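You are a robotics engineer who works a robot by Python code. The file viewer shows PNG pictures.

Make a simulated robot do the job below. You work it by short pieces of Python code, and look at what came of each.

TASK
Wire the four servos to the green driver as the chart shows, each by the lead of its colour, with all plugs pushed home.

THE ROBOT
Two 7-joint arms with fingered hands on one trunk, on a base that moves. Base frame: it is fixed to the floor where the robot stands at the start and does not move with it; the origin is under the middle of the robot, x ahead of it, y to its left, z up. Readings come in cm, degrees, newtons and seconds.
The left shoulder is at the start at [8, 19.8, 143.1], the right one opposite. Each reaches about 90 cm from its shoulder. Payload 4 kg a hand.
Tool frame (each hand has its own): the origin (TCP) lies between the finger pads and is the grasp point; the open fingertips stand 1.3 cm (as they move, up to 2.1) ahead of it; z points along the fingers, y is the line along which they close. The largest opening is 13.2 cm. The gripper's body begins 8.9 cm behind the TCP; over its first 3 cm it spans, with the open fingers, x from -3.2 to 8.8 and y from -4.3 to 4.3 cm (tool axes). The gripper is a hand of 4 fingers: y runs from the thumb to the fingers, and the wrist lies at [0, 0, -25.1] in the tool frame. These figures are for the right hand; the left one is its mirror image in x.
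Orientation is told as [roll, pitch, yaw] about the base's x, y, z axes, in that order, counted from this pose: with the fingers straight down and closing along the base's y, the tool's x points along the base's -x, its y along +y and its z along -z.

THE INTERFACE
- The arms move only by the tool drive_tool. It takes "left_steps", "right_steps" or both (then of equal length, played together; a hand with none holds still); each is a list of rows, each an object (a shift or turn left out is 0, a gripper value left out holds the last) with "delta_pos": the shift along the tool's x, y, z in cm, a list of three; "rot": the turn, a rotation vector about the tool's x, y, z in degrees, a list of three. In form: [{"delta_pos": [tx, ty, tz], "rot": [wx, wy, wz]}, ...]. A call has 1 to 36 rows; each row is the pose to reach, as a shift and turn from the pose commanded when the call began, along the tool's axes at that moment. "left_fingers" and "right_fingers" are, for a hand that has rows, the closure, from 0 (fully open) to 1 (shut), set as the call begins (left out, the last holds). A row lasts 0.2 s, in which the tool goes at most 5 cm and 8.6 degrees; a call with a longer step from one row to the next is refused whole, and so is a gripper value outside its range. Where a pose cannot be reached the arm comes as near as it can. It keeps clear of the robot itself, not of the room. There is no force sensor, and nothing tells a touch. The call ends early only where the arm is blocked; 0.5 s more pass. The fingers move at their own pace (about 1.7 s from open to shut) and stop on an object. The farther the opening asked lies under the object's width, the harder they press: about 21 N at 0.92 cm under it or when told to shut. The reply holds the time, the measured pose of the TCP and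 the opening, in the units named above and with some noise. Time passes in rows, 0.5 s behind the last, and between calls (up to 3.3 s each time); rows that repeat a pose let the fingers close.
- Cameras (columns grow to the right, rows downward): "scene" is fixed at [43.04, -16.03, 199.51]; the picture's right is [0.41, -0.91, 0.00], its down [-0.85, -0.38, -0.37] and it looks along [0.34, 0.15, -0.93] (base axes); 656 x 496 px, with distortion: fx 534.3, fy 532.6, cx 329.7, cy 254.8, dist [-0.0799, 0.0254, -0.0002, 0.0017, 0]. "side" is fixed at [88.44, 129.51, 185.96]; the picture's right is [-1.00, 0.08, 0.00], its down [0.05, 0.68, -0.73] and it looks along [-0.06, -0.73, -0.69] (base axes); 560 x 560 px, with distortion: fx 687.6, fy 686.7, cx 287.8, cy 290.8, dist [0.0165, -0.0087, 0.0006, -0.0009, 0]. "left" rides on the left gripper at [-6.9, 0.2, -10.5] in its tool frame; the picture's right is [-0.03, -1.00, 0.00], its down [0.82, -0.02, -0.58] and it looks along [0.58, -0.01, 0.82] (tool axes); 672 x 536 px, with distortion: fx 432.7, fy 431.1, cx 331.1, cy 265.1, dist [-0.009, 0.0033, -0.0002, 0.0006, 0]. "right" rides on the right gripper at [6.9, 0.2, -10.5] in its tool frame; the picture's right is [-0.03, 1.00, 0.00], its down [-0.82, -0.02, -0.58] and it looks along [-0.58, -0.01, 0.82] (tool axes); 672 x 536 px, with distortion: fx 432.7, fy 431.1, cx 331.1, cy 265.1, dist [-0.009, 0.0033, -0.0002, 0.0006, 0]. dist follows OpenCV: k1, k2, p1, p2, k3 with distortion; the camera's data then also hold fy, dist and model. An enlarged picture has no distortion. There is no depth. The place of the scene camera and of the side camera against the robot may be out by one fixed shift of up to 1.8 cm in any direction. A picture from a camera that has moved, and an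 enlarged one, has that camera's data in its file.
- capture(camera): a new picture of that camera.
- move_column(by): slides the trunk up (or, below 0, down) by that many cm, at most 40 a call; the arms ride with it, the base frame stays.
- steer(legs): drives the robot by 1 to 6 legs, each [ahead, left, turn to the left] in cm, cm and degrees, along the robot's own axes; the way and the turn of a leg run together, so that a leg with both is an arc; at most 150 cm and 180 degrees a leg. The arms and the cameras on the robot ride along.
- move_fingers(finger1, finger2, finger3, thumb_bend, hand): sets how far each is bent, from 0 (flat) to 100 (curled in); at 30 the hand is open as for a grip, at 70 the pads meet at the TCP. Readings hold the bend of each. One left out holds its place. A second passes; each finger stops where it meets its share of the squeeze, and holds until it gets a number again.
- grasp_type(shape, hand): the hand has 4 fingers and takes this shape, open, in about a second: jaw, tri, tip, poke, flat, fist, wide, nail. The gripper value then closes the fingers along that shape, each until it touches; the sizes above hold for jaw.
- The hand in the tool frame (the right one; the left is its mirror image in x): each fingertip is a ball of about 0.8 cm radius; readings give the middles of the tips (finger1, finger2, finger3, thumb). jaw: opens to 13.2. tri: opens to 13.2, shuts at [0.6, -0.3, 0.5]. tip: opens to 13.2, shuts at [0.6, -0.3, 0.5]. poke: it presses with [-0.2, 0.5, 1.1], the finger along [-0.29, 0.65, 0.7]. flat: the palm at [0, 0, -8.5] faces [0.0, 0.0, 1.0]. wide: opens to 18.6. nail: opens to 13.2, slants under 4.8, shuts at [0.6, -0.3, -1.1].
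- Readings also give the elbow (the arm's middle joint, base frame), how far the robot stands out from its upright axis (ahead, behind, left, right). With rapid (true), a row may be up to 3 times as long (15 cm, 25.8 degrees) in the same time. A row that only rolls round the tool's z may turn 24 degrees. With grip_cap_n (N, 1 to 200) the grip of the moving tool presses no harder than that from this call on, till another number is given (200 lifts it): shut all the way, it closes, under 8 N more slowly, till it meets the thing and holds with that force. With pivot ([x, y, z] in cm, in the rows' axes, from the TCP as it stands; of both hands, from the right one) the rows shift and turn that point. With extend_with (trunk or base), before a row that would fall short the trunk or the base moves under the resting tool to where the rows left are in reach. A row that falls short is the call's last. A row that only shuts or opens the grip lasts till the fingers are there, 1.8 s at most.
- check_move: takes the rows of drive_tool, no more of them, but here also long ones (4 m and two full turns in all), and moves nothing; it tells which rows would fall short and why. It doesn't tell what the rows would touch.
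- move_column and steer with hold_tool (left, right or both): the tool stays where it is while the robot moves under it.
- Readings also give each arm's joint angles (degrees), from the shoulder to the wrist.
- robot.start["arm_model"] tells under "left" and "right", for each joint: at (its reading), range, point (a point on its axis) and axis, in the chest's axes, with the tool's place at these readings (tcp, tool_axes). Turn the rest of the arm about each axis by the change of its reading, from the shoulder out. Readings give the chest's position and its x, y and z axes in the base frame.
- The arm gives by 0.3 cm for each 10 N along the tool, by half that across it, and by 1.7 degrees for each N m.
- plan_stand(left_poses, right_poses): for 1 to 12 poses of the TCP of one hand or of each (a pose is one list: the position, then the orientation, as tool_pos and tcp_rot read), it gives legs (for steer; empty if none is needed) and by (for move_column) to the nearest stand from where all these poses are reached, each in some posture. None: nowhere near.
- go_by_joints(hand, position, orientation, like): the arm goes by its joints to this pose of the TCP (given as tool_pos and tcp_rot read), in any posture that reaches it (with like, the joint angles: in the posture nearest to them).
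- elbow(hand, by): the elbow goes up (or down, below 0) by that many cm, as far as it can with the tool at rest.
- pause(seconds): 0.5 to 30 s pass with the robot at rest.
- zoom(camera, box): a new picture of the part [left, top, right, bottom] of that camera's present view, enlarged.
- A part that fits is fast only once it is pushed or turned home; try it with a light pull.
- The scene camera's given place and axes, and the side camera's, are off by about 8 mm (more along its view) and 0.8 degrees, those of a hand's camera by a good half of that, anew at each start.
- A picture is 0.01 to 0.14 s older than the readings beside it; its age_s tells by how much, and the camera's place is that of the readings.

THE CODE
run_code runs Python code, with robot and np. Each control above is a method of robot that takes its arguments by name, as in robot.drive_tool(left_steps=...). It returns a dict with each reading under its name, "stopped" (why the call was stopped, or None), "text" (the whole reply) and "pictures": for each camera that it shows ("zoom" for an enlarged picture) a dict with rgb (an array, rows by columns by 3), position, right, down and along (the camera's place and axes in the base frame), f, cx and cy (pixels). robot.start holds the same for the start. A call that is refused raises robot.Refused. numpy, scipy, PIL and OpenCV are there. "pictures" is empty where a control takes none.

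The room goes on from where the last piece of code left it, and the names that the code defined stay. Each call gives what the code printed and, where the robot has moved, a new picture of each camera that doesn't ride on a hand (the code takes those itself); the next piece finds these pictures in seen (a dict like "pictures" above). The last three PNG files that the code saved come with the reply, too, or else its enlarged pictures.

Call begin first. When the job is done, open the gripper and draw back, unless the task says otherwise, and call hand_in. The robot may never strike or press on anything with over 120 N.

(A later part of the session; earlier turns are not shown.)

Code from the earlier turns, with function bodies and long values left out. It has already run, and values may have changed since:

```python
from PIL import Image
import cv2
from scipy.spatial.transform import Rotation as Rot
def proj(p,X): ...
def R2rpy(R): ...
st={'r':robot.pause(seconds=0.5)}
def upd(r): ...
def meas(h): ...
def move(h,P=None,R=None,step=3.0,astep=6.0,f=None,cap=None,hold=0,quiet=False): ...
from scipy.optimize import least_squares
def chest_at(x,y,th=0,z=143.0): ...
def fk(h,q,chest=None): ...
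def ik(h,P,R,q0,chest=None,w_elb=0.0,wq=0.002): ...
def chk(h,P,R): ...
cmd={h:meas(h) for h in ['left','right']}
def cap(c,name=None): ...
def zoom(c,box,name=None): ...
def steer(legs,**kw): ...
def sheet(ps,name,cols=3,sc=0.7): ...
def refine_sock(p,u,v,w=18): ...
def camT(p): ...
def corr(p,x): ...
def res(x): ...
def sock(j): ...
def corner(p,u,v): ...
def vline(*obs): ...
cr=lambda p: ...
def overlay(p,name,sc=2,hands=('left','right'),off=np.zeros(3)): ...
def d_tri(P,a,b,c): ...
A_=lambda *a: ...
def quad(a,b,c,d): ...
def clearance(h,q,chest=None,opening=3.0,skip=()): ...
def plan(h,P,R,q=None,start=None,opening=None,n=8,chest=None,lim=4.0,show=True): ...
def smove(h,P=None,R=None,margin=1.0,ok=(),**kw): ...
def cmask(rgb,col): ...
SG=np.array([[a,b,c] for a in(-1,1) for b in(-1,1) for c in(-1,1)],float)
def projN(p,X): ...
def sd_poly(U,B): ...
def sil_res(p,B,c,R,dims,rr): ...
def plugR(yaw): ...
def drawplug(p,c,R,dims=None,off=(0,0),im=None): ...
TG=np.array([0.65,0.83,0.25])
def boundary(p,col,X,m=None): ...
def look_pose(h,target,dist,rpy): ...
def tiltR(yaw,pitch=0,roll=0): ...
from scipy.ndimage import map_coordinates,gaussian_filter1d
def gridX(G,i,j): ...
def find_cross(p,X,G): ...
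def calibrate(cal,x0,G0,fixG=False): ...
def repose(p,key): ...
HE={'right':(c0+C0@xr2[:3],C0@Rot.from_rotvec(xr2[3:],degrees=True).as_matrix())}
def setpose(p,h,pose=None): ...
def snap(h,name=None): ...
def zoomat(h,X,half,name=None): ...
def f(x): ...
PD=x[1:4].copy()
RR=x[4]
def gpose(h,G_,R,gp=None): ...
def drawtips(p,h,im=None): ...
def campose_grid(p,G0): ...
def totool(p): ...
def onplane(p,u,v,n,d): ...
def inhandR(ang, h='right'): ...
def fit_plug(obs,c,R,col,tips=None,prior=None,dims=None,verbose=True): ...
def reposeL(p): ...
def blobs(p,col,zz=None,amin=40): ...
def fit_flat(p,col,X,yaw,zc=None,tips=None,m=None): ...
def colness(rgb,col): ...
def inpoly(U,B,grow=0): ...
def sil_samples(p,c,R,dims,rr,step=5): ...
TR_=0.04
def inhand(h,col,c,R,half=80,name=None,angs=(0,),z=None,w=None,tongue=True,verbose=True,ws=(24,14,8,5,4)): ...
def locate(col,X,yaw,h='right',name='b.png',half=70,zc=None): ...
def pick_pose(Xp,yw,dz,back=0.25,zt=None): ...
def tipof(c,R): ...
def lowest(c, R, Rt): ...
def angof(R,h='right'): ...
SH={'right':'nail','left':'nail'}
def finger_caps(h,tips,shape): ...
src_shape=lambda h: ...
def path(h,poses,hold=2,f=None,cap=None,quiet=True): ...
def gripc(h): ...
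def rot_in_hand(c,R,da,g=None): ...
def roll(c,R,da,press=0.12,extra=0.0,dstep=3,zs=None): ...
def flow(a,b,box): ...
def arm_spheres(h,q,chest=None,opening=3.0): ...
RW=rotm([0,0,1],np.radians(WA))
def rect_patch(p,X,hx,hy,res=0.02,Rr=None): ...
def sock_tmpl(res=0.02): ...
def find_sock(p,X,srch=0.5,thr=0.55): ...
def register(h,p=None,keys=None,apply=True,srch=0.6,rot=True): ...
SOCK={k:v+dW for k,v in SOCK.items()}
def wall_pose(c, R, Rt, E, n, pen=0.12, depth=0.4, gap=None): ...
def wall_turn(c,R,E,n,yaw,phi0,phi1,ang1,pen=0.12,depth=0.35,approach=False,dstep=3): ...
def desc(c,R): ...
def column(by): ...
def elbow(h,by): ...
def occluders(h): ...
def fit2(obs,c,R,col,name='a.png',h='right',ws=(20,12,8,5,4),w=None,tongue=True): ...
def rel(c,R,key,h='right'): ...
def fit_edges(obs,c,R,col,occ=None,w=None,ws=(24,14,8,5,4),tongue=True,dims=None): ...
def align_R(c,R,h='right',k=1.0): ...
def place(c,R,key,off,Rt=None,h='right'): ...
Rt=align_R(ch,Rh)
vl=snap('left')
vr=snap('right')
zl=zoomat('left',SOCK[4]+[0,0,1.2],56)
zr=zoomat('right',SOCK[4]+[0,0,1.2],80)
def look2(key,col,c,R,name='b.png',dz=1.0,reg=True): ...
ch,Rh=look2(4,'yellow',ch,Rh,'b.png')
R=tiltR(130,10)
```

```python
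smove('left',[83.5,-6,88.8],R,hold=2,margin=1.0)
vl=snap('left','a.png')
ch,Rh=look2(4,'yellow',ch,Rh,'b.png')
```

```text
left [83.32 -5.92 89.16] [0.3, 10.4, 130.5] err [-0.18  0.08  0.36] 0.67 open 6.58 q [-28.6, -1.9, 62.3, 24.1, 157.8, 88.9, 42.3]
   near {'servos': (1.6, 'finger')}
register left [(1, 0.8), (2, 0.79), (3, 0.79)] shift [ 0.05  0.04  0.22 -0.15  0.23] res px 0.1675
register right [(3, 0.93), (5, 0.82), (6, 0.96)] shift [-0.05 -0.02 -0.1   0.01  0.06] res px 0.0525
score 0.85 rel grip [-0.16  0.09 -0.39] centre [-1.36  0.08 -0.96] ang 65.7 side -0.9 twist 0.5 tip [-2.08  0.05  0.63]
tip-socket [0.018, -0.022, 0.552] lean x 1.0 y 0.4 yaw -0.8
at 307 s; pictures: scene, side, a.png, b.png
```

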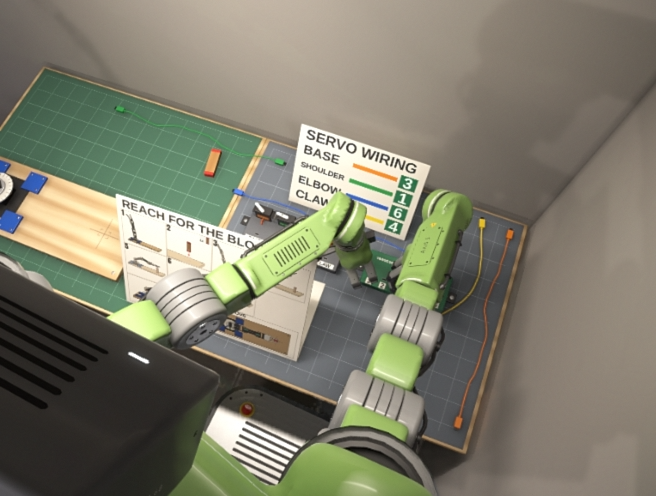

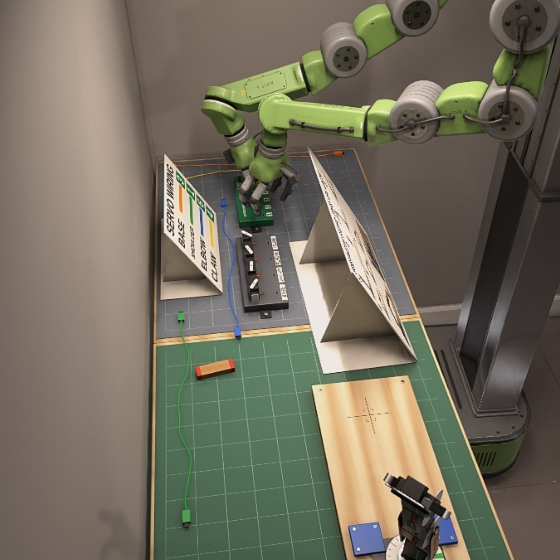

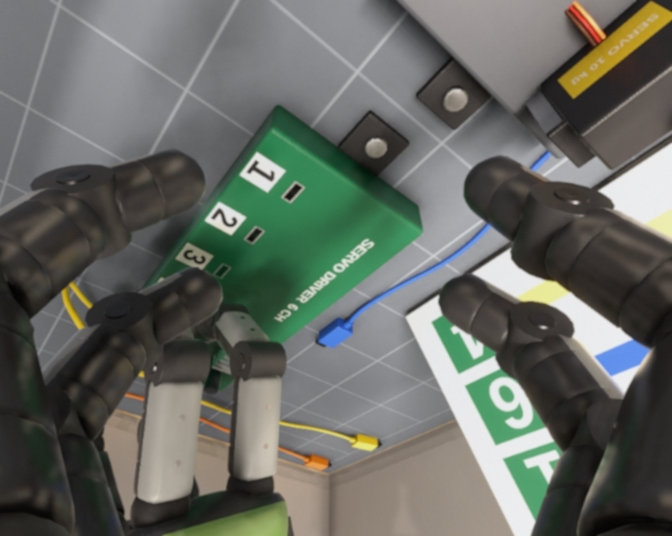

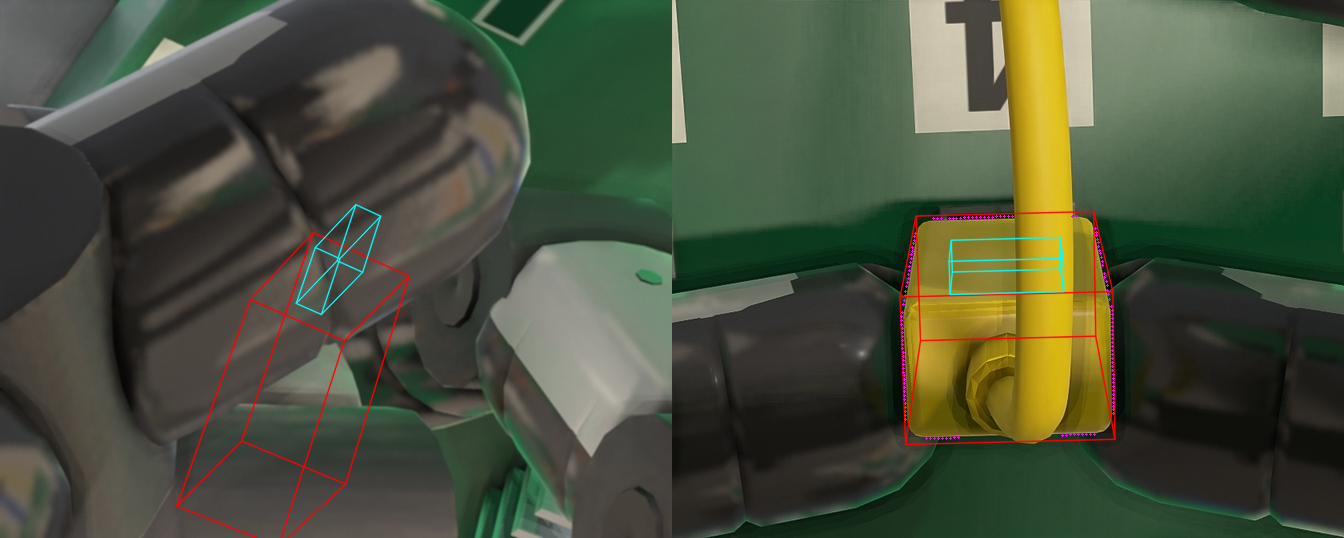

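```python
def los_clear(cam,X,occ,r=0.85):
    d=X-cam;L=np.linalg.norm(d);d=d/L;s_=(occ-cam)@d;m=(s_>0)&(s_<L)
    return (np.linalg.norm(occ-cam-np.outer(s_,d),axis=1)[m]-r).min() if m.any() else 9
def view_search(target,cands,occ_other,lim=1.5,top=6,h='left'):
    tips=st['r'][h+'_fingertips'];keep=cmd[h];cmd[h]=(np.zeros(3),np.eye(3));own=occluders(h);cmd[h]=keep;out=[]
    for P,yaw,pit in cands:
        R=tiltR(yaw,pit);P=np.array(P,float);cam=P+R@HE[h][0];C=R@HE[h][1];d=C.T@(target-cam)
        if d[2]<5 or abs(d[0]/d[2])>0.55 or abs(d[1]/d[2])>0.48: continue
        a=los_clear(cam,target,own@R.T+P);b=los_clear(cam,target,occ_other)
        if a>0.6: out.append((min(b,0.9)-0.02*np.linalg.norm(target-cam),a,b,P,yaw,pit,cam))
    out.sort(key=lambda o:-o[0]);res=[];ro=arm_spheres('right',st['r']['right_joint angles']);ro=[(s_[0],s_[1]) for s_ in ro];RP=np.array([s_[0] for s_ in ro]);Rr_=np.array([s_[1] for s_ in ro])
    for o in out[:150]:
        q,e=ik(h,o[3],tiltR(o[4],o[5]),st['r'][h+'_joint angles'],w_elb=0.004)
        if e>0.2: continue
        c=min(v[0] for v in clearance(h,q,opening=st['r'][h+'_opening']).values())
        sp=arm_spheres(h,q,opening=st['r'][h+'_opening']);dd=min((np.linalg.norm(RP-s_[0],axis=1)-Rr_-s_[1]).min() for s_ in sp)
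        if c>lim and dd>2.5:
            res.append(o);print('own %.1f other %.2f'%o[1:3],o[3],o[4],o[5],'cam-target',o[6]-target,'clr %.1f arms %.1f'%(c,dd))
            if len(res)>=top:break
    return res
cands=[((x,y,z),yaw,pit) for x in(80,82,84,86) for y in(-7,-5,-3) for z in(85,87,89) for yaw in(80,90,100,110,120) for pit in(5,15,25)]
res=view_search(SOCK[4]+[0,0,0.15],cands,occluders('right'))
```

```text
own 3.8 other 0.25 [80. -7. 87.] 110 5 cam-target [-7.22 18.76 13.93] clr 2.4 arms 4.4
own 2.9 other 0.27 [80. -5. 87.] 120 5 cam-target [-8.37 20.19 13.93] clr 2.1 arms 5.4
own 2.5 other 0.30 [80. -3. 89.] 120 5 cam-target [-8.37 22.19 15.93] clr 1.7 arms 6.8
own 3.9 other 0.24 [80. -5. 87.] 110 5 cam-target [-7.22 20.76 13.93] clr 1.8 arms 6.1
own 3.5 other 0.21 [80. -5. 89.] 110 5 cam-target [-7.22 20.76 15.93] clr 2.5 arms 6.1
own 0.9 other 0.19 [82. -5. 89.] 120 15 cam-target [-7.14 21.52 14.5 ] clr 1.6 arms 3.9
at 307 s; pictures: none, as the robot has not moved
```

```python
smove('left',[80.3,-7,87],tiltR(110,5),hold=2,margin=1.0)
vl=snap('left','a.png')
ch,Rh=look2(4,'yellow',ch,Rh,'b.png')
```

```text
left [79.93 -7.04 87.12] [-0.2, 5.2, 110.1] err [-0.37 -0.04  0.12] 0.31 open 6.58 q [-32.1, 0.2, 60.7, 20.0, 156.0, 91.2, 24.7]
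   near {'card': (1.9, 'fore'), 'servos': (2.5, 'finger')}
register left [(1, 0.82), (2, 0.8), (3, 0.8)] shift [ 0.03 -0.06  0.01  0.03 -0.03] res px 0.04
register right [(3, 0.88), (5, 0.83), (6, 0.97)] shift [ 0.   -0.01 -0.    0.01  0.01] res px 0.025
score 0.84 rel grip [-0.16  0.09 -0.39] centre [-1.36  0.08 -0.96] ang 65.6 side -0.9 twist 0.4 tip [-2.08  0.05  0.63]
tip-socket [0.021, -0.029, 0.551] lean x 1.1 y 0.4 yaw -0.8
at 309 s; pictures: scene, side, a.png, b.png
```

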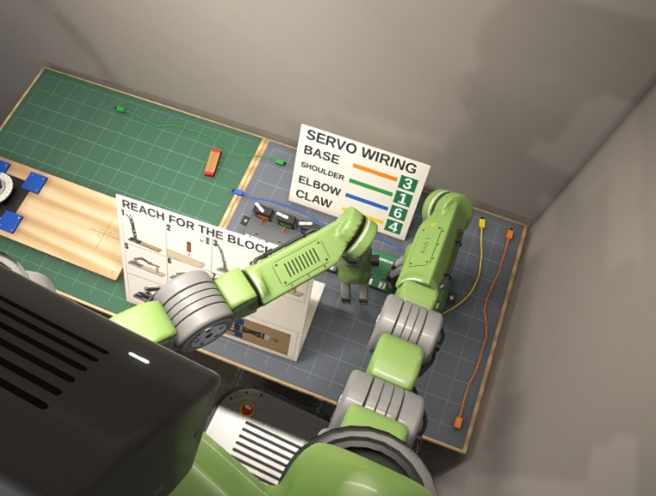

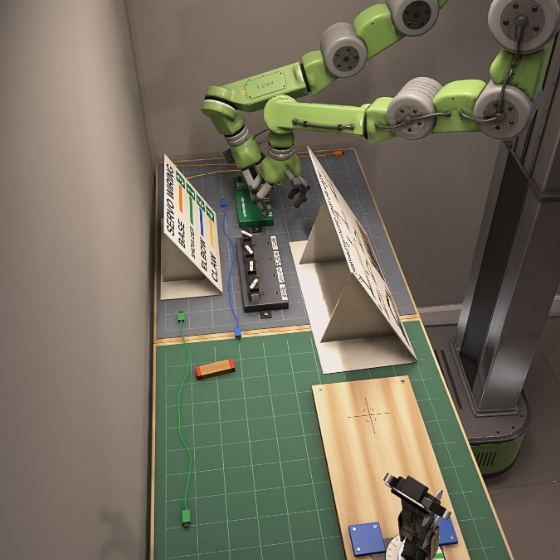

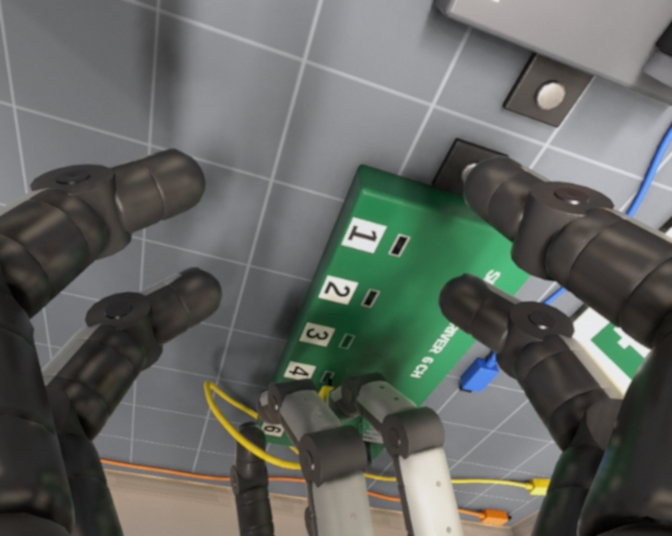

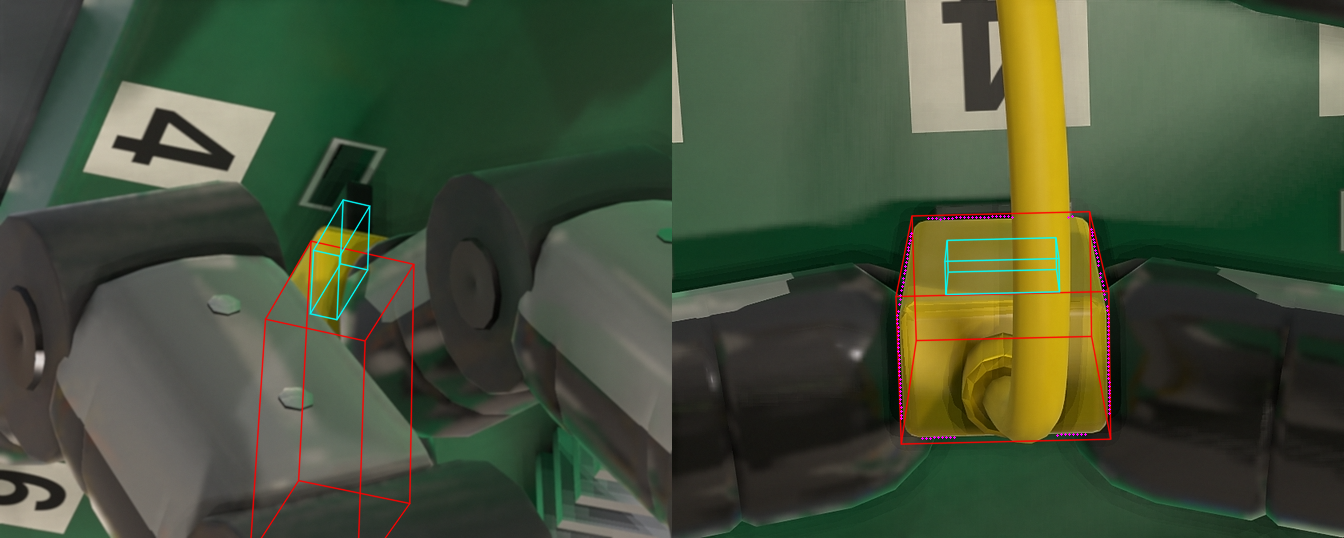

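```python
PD=A_(2.2,1.3,0.94)
zl=zoomat('left',SOCK[4]+[0,0,0.3],56)
t,Rt=cmd['right'];rayd=(ch-HE['right'][0]);rayd/=np.linalg.norm(rayd)
for d in(0,0.1,0.2,0.3):
    c_=ch+rayd*d;X=t+Rt@(tipof(c_,Rh)+Rh[:,1]*0.415);print(d,proj(zl,X),end=' ');rel(c_,Rh,4)
def crop(p,X,half=110,sc=2,draw=None):
    u,v=proj(p,X).astype(int);im=p['rgb'] if draw is None else draw
    im=np.pad(im,((half,half),(half,half),(0,0)));im=im[v:v+2*half,u:u+2*half].astype(float)
    im=(255*(im/255)**0.6).astype(np.uint8)
    return cv2.resize(im,None,fx=sc,fy=sc,interpolation=cv2.INTER_CUBIC)
ims=[crop(zl,SOCK[4])];print(proj(zl,SOCK[4]),find_sock(zl,SOCK[4],0.15,0.3))
Image.fromarray(crop(zl,SOCK[4],80,6)).save('a.png')
```

```text
0 [350.07 268.97] tip-socket [0.021, -0.029, 0.551] lean x 1.1 y 0.4 yaw -0.8
0.1 [353.34 260.44] tip-socket [0.05, -0.029, 0.456] lean x 1.1 y 0.4 yaw -0.8
0.2 [356.59 251.97] tip-socket [0.08, -0.029, 0.36] lean x 1.1 y 0.4 yaw -0.8
0.3 [359.81 243.55] tip-socket [0.109, -0.028, 0.265] lean x 1.1 y 0.4 yaw -0.8
[334.72 240.19] (array([336.57, 242.77]), np.float32(0.6330505), (np.float64(0.028146320134401322), np.float64(-0.032107810080051424)))
at 309 s; pictures: a.png
```

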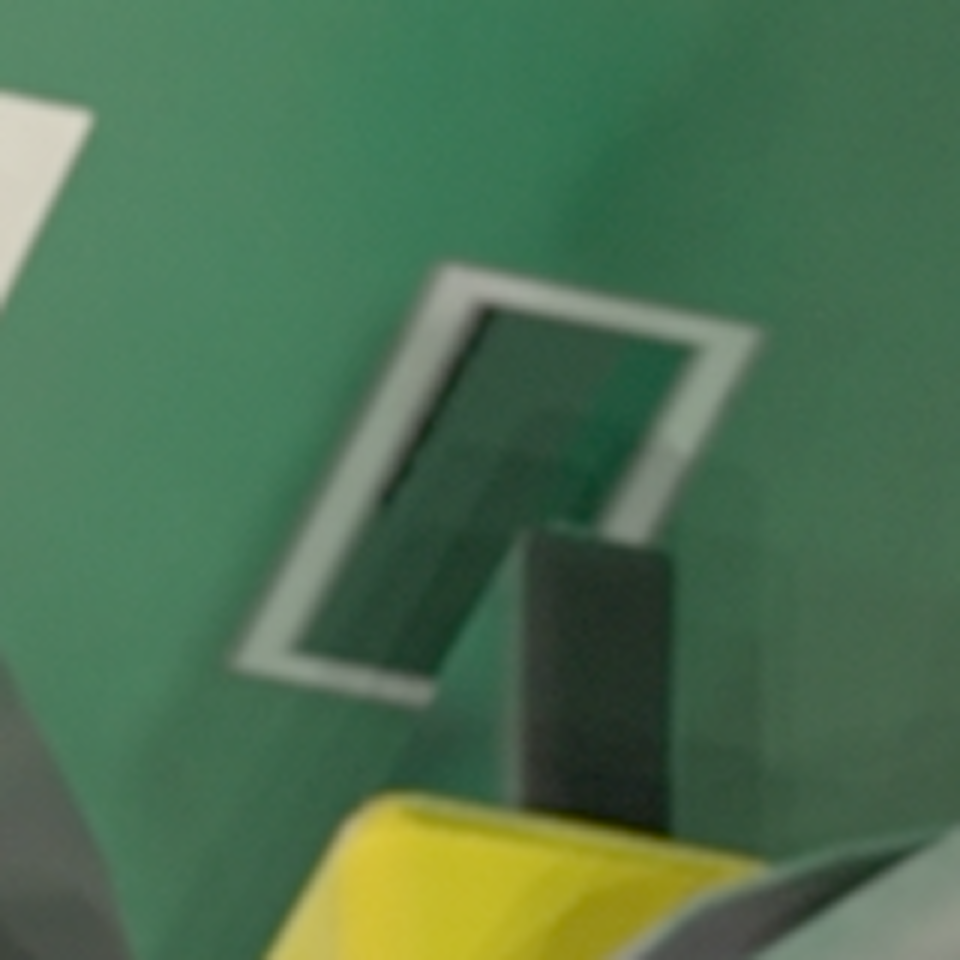

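```python
t,Rt=cmd['right'];ch=ch+rayd*0.24+Rt.T@(RW@A_(-0.08,0,0));rel(ch,Rh,4)
ims=[]
for k in range(6):
    move('right',cmd['right'][0]-[0,0,0.12],hold=2,quiet=True)
    zl=zoomat('left',SOCK[4]+[0,0,0.3],56);ims.append(crop(zl,SOCK[4],80,2.6));x_=register('right',apply=False,srch=0.4);rel(ch,Rh,4)
sheet(ims,'a.png',3,1)
```

```text
tip-socket [0.012, -0.029, 0.322] lean x 1.1 y 0.4 yaw -0.8
register right [(3, 0.88), (5, 0.83), (6, 0.95)] shift [ 0.02  0.01 -0.01  0.01  0.  ] res px 0.0125
tip-socket [0.012, -0.029, 0.202] lean x 1.1 y 0.4 yaw -0.8
register right [(3, 0.88), (5, 0.79), (6, 0.94)] shift [-0.   -0.01  0.    0.   -0.  ] res px 0.005
tip-socket [0.012, -0.029, 0.082] lean x 1.1 y 0.4 yaw -0.8
register right [(3, 0.88), (5, 0.77), (6, 0.94)] shift [-0.02  0.02  0.05  0.01  0.  ] res px 0.0225
tip-socket [0.012, -0.029, -0.038] lean x 1.1 y 0.4 yaw -0.8
register right [(3, 0.86), (5, 0.76), (6, 0.92)] shift [ 0.01  0.01  0.06 -0.   -0.01] res px 0.0175
tip-socket [0.012, -0.029, -0.158] lean x 1.1 y 0.4 yaw -0.8
register right [(3, 0.87), (5, 0.76), (6, 0.95)] shift [ 0.02  0.    0.08 -0.   -0.03] res px 0.065
tip-socket [0.012, -0.029, -0.278] lean x 1.1 y 0.4 yaw -0.8
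register right [(3, 0.85), (5, 0.75), (6, 0.92)] shift [ 0.05  0.04  0.15 -0.01 -0.02] res px 0.0375
tip-socket [0.012, -0.029, -0.398] lean x 1.1 y 0.4 yaw -0.8
at 313 s; pictures: scene, side, a.png
```

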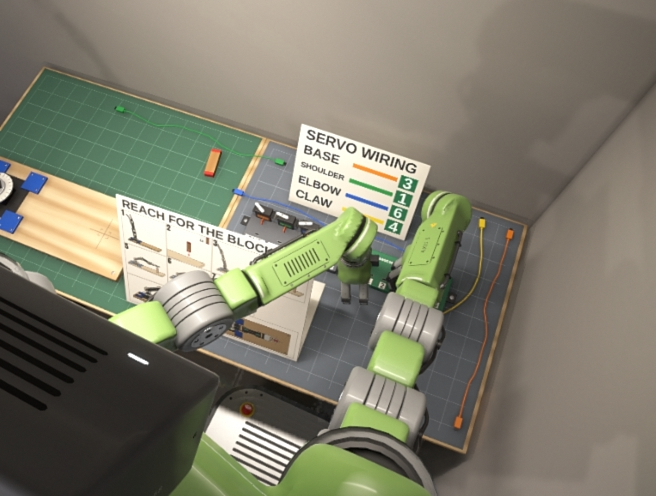

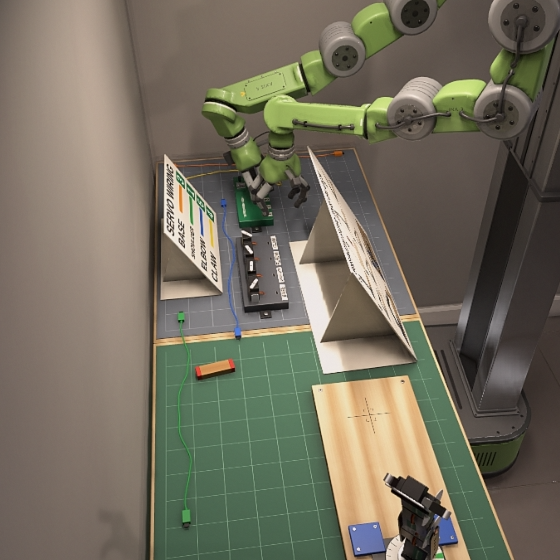

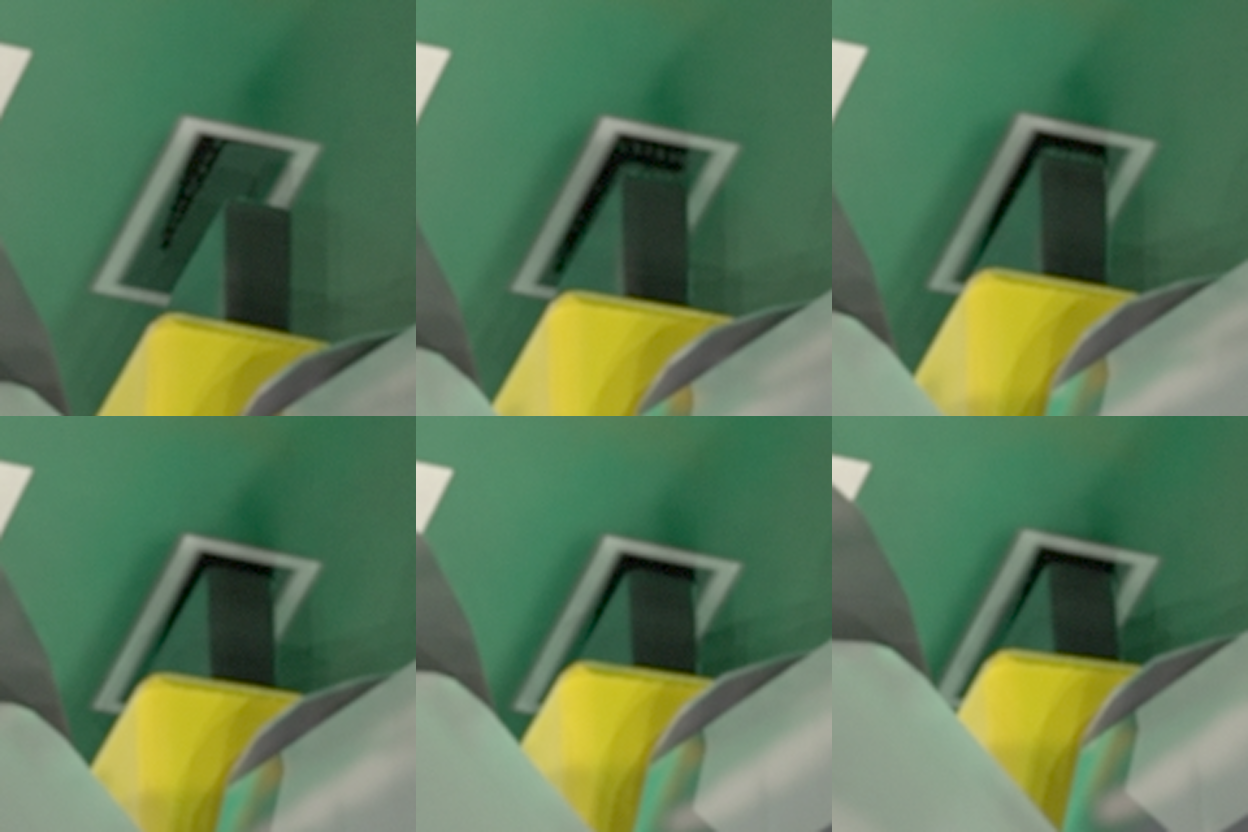

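```python
ims=[];imr=[]
for k in range(3):
    move('right',cmd['right'][0]-[0.03,0,0.12],hold=3,quiet=True,cap=12)
    zl=zoomat('left',SOCK[4]+[0,0,0.3],56);ims.append(crop(zl,SOCK[4],80,2.6));x_=register('right',apply=False,srch=0.4);rel(ch,Rh,4)
    c_,R_,im,z=inhand('right','yellow',ch,Rh,tongue=False);imr.append(cv2.resize(im[60:476,128:544],(416,416)));print(st['r']['right_fingertips'])
sheet(ims+imr,'a.png',3,1)
```

```text
register right [(2, 0.86), (3, 0.83), (5, 0.75), (6, 0.92)] shift [0.1  0.06 0.12 0.   0.04] res px 0.04
tip-socket [-0.018, -0.027, -0.518] lean x 1.1 y 0.4 yaw -0.8
score 0.88 rel grip [-0.16  0.05 -0.36] centre [-1.4   0.07 -1.08] ang 71.9 side -1.4 twist 0.6 tip [-1.94  0.02  0.59]
[[1.81, 2.96, -0.21], [-1.78, 1.19, -0.99], [-1.79, -1.16, -1.08], [1.79, -3.03, -0.36]]
register right [(2, 0.91), (3, 0.83), (5, 0.69), (6, 0.92)] shift [0.04 0.08 0.03 0.05 0.  ] res px 0.0825
tip-socket [-0.048, -0.026, -0.638] lean x 1.1 y 0.4 yaw -0.8
score 0.90 rel grip [-0.41  0.09 -0.28] centre [-1.37  0.08 -1.27] ang 70.8 side -2.4 twist 0.8 tip [-1.95  0.    0.38]
[[1.81, 2.96, -0.21], [-1.78, 1.19, -0.99], [-1.76, -1.25, -0.97], [1.79, -3.03, -0.36]]
register right [(2, 0.88), (3, 0.81), (5, 0.7), (6, 0.92)] shift [ 0.09  0.07  0.12  0.04 -0.01] res px 0.0325
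tip-socket [-0.078, -0.024, -0.758] lean x 1.1 y 0.4 yaw -0.8
score 0.79 rel grip [-0.43  0.1  -0.28] centre [-1.38  0.08 -1.31] ang 72.7 side -2.1 twist 0.8 tip [-1.9   0.02  0.36]
[[1.81, 2.96, -0.21], [-1.78, 1.19, -0.99], [-1.76, -1.25, -0.97], [1.79, -3.03, -0.36]]
at 316 s; pictures: scene, side, a.png
```

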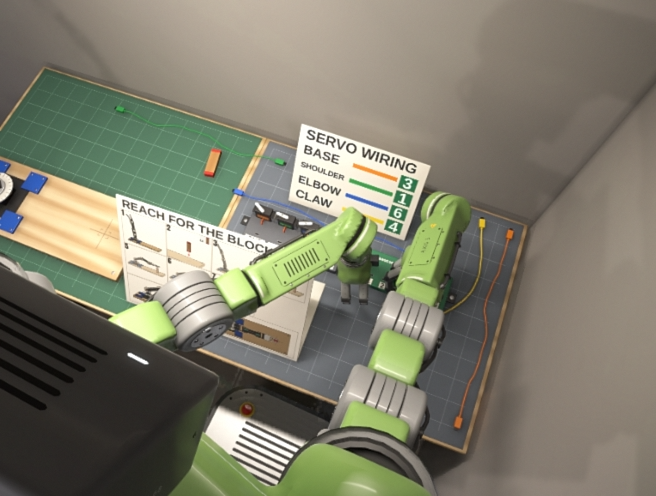

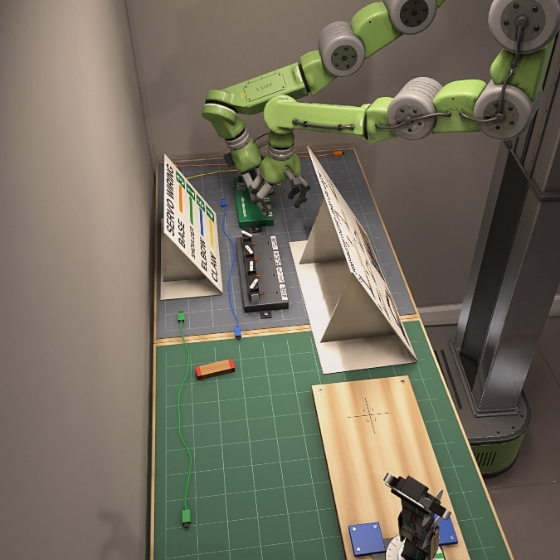

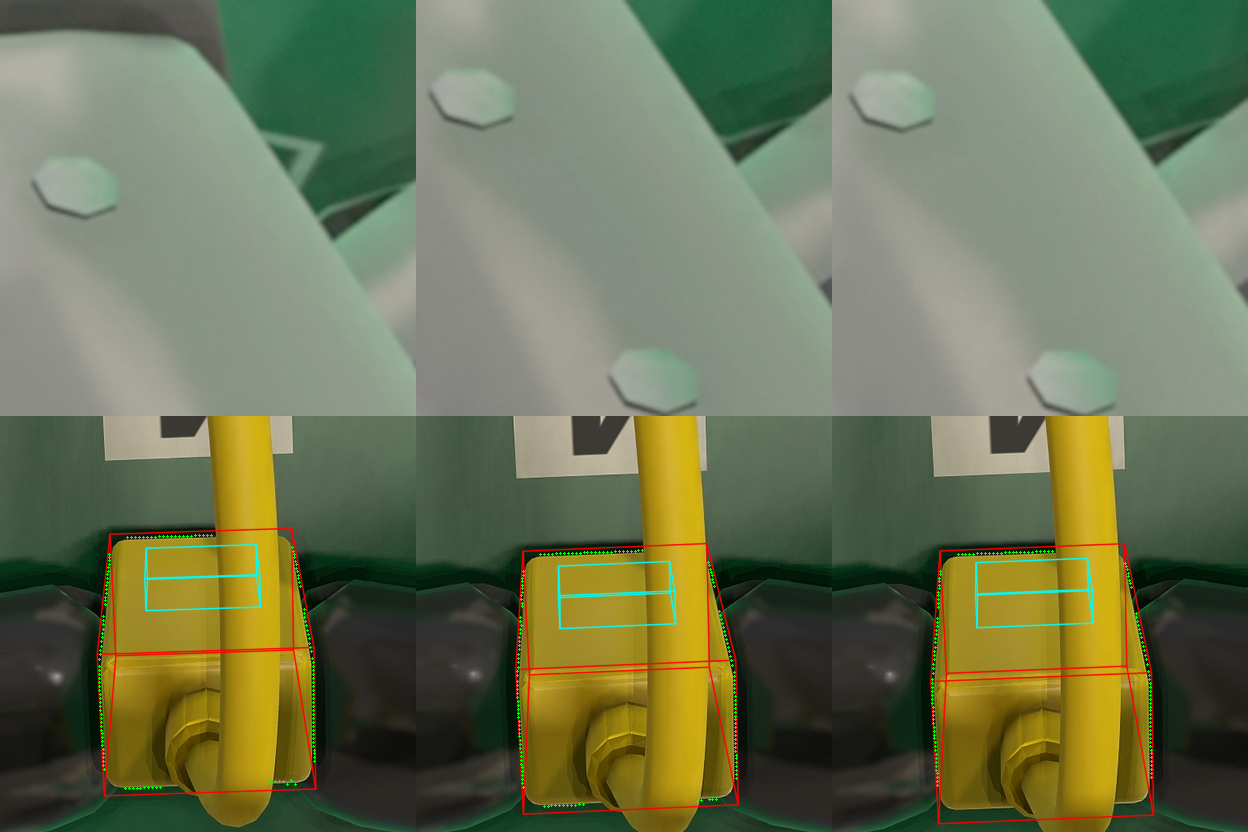

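```python
move('right',cmd['right'][0]+[-0.05,0,0.1],hold=8,f=0.97,cap=15);print(st['r']['right_fingertips'],st['r']['right_shape'])
register('right',srch=0.4)
ch,Rh=look2(4,'yellow',c_,R_,'b.png',reg=False)
```

```text
right [ 82.8  -18.88  83.38] [1.4, 22.9, 2.4] err [0.04 0.16 0.02] 0.43 open 2.95 q [-0.8, 37.1, 7.3, 27.4, 142.0, 116.2, 49.8]
[[1.71, 0.78, -1.31], [-1.78, 1.19, -0.99], [-1.76, -1.25, -0.97], [1.72, -2.77, -0.99]] nail
register right [(3, 0.67), (6, 0.96)] shift [-0.01  0.03 -0.05  0.01 -0.02] res px 0.0075
score 0.86 rel grip [-0.53  0.12 -0.2 ] centre [-1.38  0.1  -1.39] ang 68.2 side -1.8 twist 0.8 tip [-2.03  0.05  0.24]
tip-socket [-0.013, -0.005, -0.092] lean x -1.5 y -0.4 yaw -0.4
at 319 s; pictures: scene, side, b.png
```

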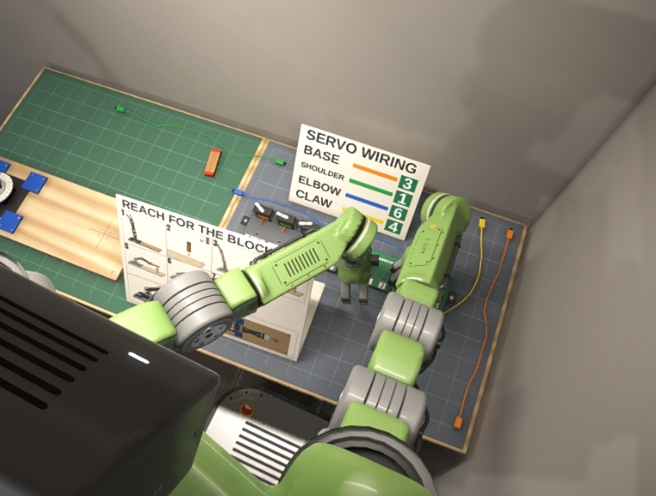

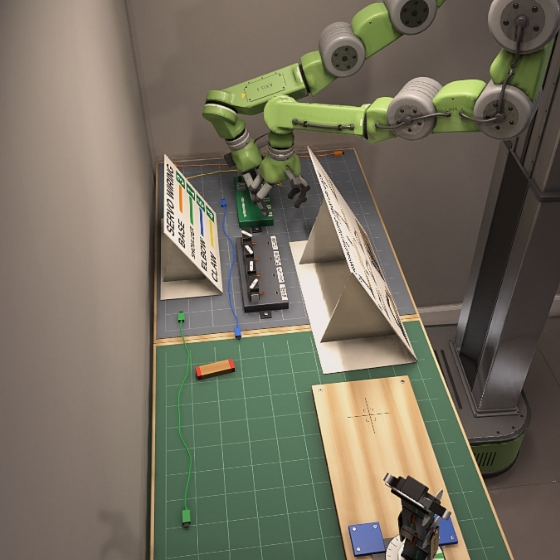

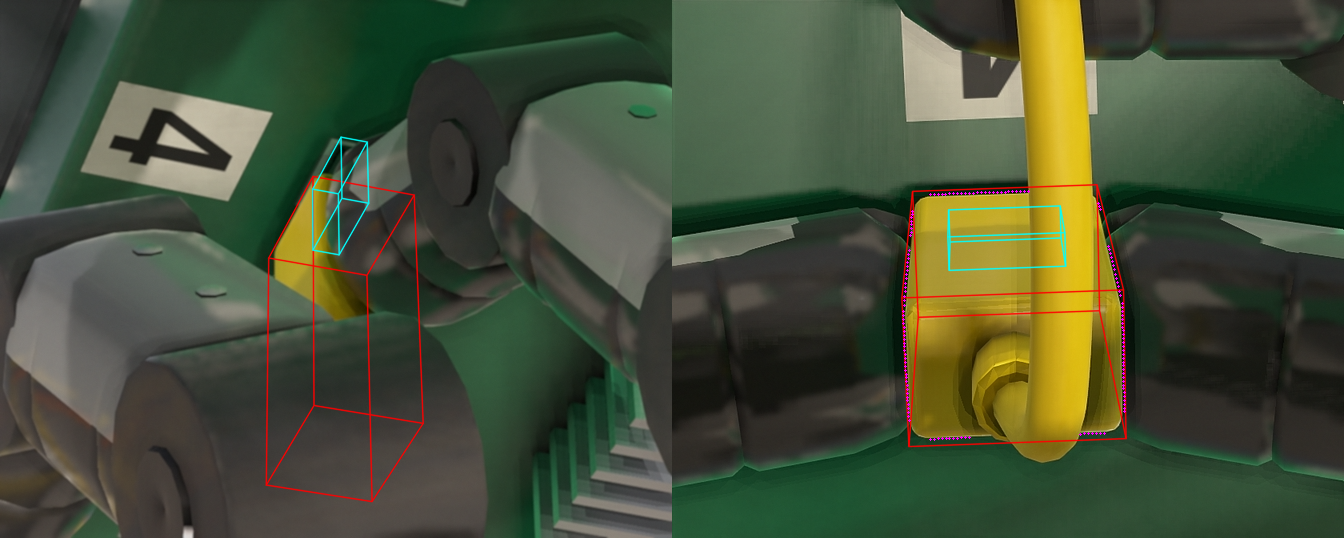

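```python
ims=[]
for k in range(3):
    move('right',cmd['right'][0]-[0.01,0,0.13],hold=2,quiet=True)
    x_=register('right',apply=False,srch=0.4)
    zl=zoomat('left',SOCK[4]+[0,0,0.3],56);ims.append(crop(zl,SOCK[4]+[0,0,.5],104,2))
    c_,R_,im,z=inhand('right','yellow',ch,Rh,tongue=False);rel(c_,R_,4);print(st['r']['right_fingertips'])
sheet(ims,'a.png',3,1)
```

```text
register right [(3, 0.66), (6, 0.93)] shift [ 0.02 -0.    0.12 -0.   -0.  ] res px 0.0125
score 0.90 rel grip [-0.54  0.11 -0.25] centre [-1.39  0.1  -1.4 ] ang 68.7 side -1.9 twist 0.7 tip [-2.02  0.04  0.23]
tip-socket [-0.031, -0.007, -0.214] lean x -2.0 y -0.5 yaw -0.4
[[1.81, 0.1, -1.85], [-1.78, 1.19, -0.99], [-1.85, -1.24, -0.98], [1.85, -2.2, -1.16]]
register right [(3, 0.66), (6, 0.91)] shift [ 0.04 -0.    0.22 -0.01  0.01] res px 0.02
score 0.89 rel grip [-0.57  0.12 -0.23] centre [-1.41  0.11 -1.43] ang 70.4 side -2.0 twist 0.6 tip [-1.99  0.05  0.21]
tip-socket [-0.063, -0.001, -0.315] lean x -3.7 y -0.5 yaw -0.5
[[1.81, 0.1, -1.85], [-1.78, 1.19, -0.99], [-1.85, -1.24, -0.98], [1.85, -2.2, -1.16]]
register right [(3, 0.66), (6, 0.9)] shift [ 0.08  0.    0.27 -0.   -0.02] res px 0.02
score 0.89 rel grip [-0.55  0.11 -0.28] centre [-1.42  0.11 -1.47] ang 72.2 side -2.1 twist 0.9 tip [-1.96  0.05  0.2 ]
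tip-socket [-0.098, -0.002, -0.416] lean x -5.6 y -0.6 yaw -0.1
[[1.81, 0.1, -1.85], [-1.86, 1.22, -1.09], [-1.85, -1.24, -0.98], [1.85, -2.2, -1.16]]
at 327 s; pictures: scene, side, a.png
```

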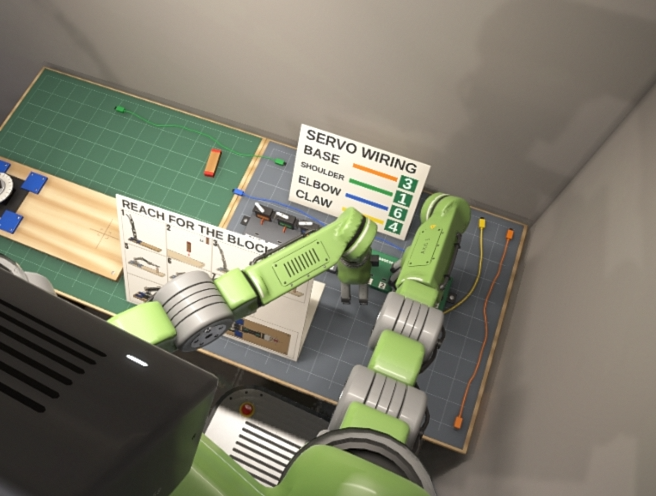

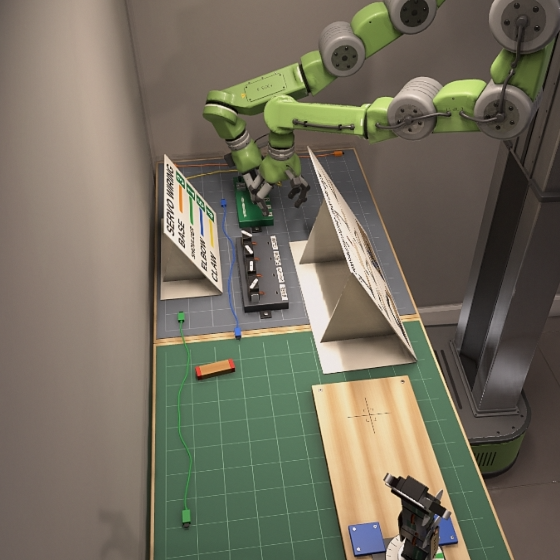

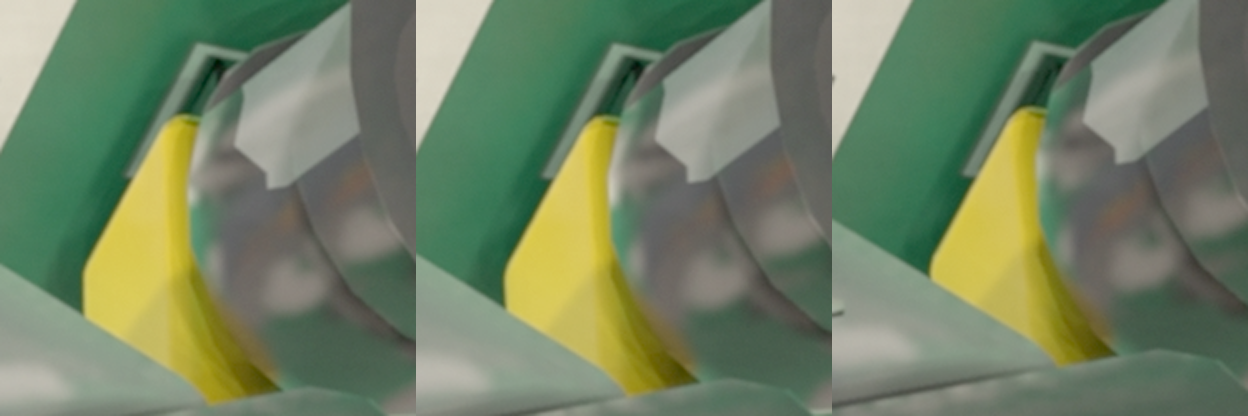

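```python
move('right',cmd['right'][0]+[-0.02,0,0.25],hold=2)
move('right',f=0.8,hold=6,cap=20);print(st['r']['right_fingertips'])
zl=zoomat('left',SOCK[4]+[0,0,1],56,'a.png');zr=zoomat('right',SOCK[4]+[0,0,1],80,'b.png');v=snap('right','c.png')
```

```text
right [ 82.68 -18.92  83.23] [1.5, 22.9, 2.3] err [-0.02  0.09  0.05] 0.4 open 1.19 q [-0.8, 37.2, 7.1, 27.4, 142.2, 115.9, 50.0]
right [ 82.56 -19.03  83.27] [1.6, 23.1, 2.3] err [-0.14 -0.02  0.09] 0.21 open 2.61 q [-0.8, 37.8, 6.7, 27.0, 142.3, 115.8, 50.0]
[[1.77, 2.11, -1.18], [-1.77, 2.21, -1.09], [-1.88, -2.08, -1.12], [1.76, -2.05, -1.12]]
at 332 s; pictures: scene, side, a.png, b.png, c.png
```

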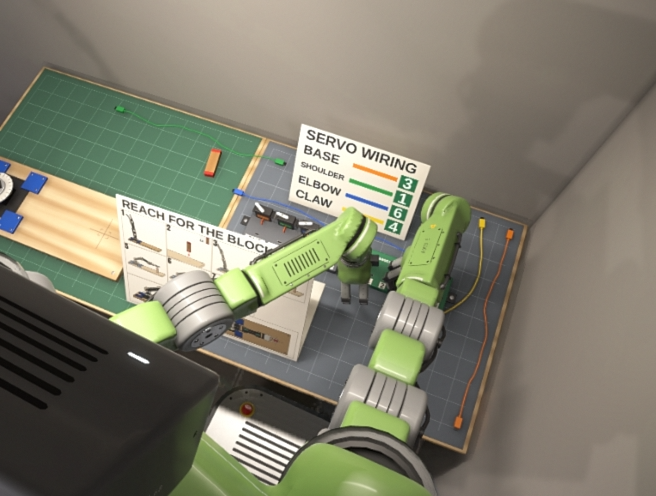

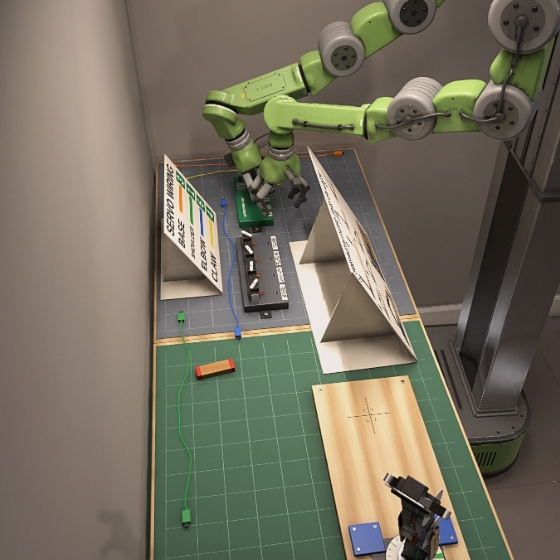

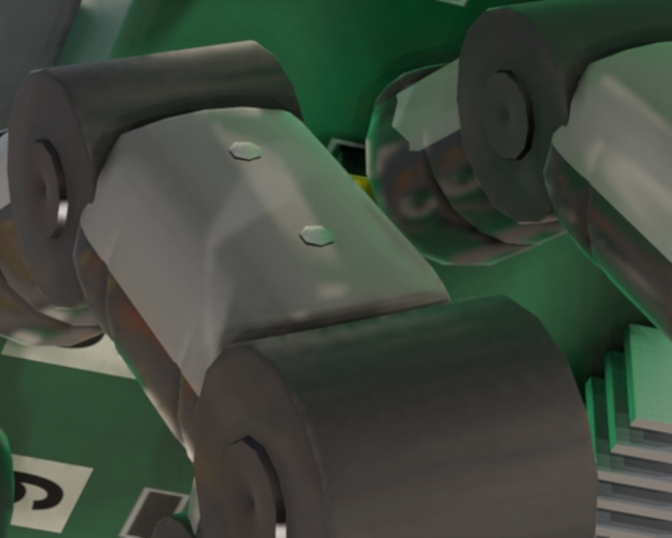

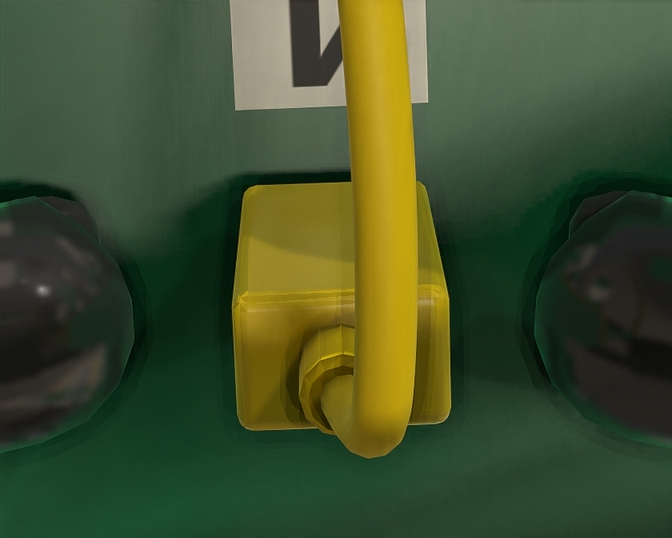

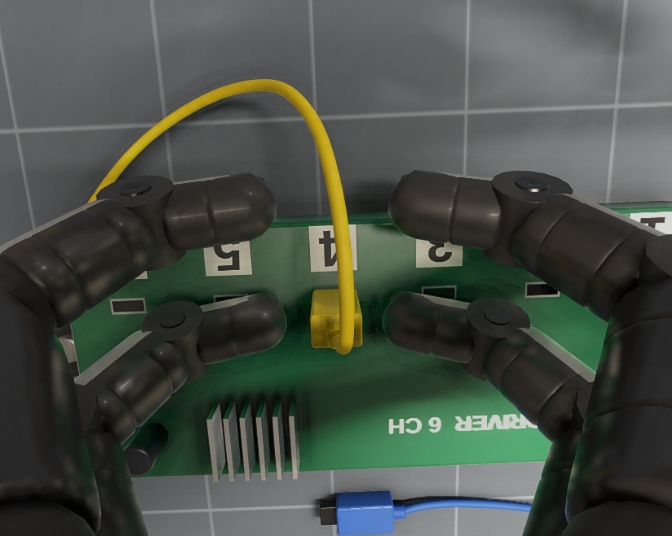

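```python
smove('left',[82,-2.5,90],tiltR(100,8),margin=1.0)
move('right',cmd['right'][0]+[0,0,2],step=1)
Rt=tiltR(2.9,0)
smove('right',gpose('right',SOCK[4]+[0,0,6.5],Rt),Rt,hold=1)
def shape(h,s_):
    r=upd(robot.grasp_type(shape=s_,hand=h));SH[h]=s_
shape('right','tip');move('right',f=0.78,hold=8)
register('right');register('left',srch=0.5)
def world_fit(key,col,depth=0.25,hands=('left','right'),name='a.png',tongue=False,w=None,flip=1,half=None):
    obs=[zoomat(h,SOCK[key]+[0,0,1.2],half or (56 if h=='left' else 75)) for h in hands]
    R=np.c_[A_(0,0,-1),RW[:,1],np.cross(A_(0,0,-1),RW[:,1])];c=SOCK[key]+[0,0,1.1+TG[0]-depth]
    occ=np.r_[occluders('right'),occluders('left')]
    cw,Rw,sc,data=fit_edges(obs,c,R,col,occ,ws=(28,20,12,8,5,4),tongue=tongue,w=w);ims=[]
    for p in obs:
        im=drawplug(p,cw,Rw)
        for d in data:
            if d[0] is p:
                for b in d[3]: cv2.circle(im,tuple(b.round().astype(int).tolist()),1,(255,0,255),-1)
        ims.append(im)
    sheet(ims,name,2,1);Rr=RW.T@Rw
    print('score %.2f'%sc,'body front',(RW.T@(cw+Rw[:,0]*1.1-SOCK[key])).round(3).tolist(),'lean x %.1f y %.1f'%tuple(np.degrees(np.arcsin(Rr[:2,0]))),'yaw %.1f'%np.degrees(np.arctan2(-Rr[0,1],Rr[1,1])))
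    return cw,Rw,obs
cw,Rw,obs=world_fit(4,'yellow');v=snap('right','c.png')
```

```text
left [81.7  -2.5  90.17] [-0.2, 8.7, 99.9] err [-0.3   0.    0.17] 0.73 open 6.58 q [-24.3, -6.7, 69.5, 22.2, 158.1, 95.7, 4.6]
   near {'servos': (2.7, 'finger')}
right [ 82.52 -19.    85.35] [1.5, 23.0, 2.2] err [-0.18  0.01  0.17] 0.31 open 2.61 q [-0.8, 31.6, 14.6, 30.4, 137.9, 123.7, 45.7]
right [ 82.53 -18.75  89.53] [0.4, -0.3, 3.0] err [-0.21  0.22  0.14] 0.51 open 2.61 q [-1.2, -2.0, 35.5, 65.4, 138.3, 122.0, 46.1]
right [ 82.5  -18.74  89.53] [0.4, -0.2, 3.0] err [-0.24  0.23  0.14] 0.46 open 2.89 q [-1.2, -2.1, 35.5, 65.4, 138.2, 122.1, 46.1]
register: too few []
register left [(1, 0.81), (2, 0.79), (3, 0.73), (6, 0.7)] shift [-0.12  0.03  0.05 -0.07 -0.04] res px 0.035
score 0.86 body front [0.07, -0.137, 0.4] lean x -2.3 y -0.4 yaw -0.5
at 340 s; pictures: scene, side, a.png, c.png
```

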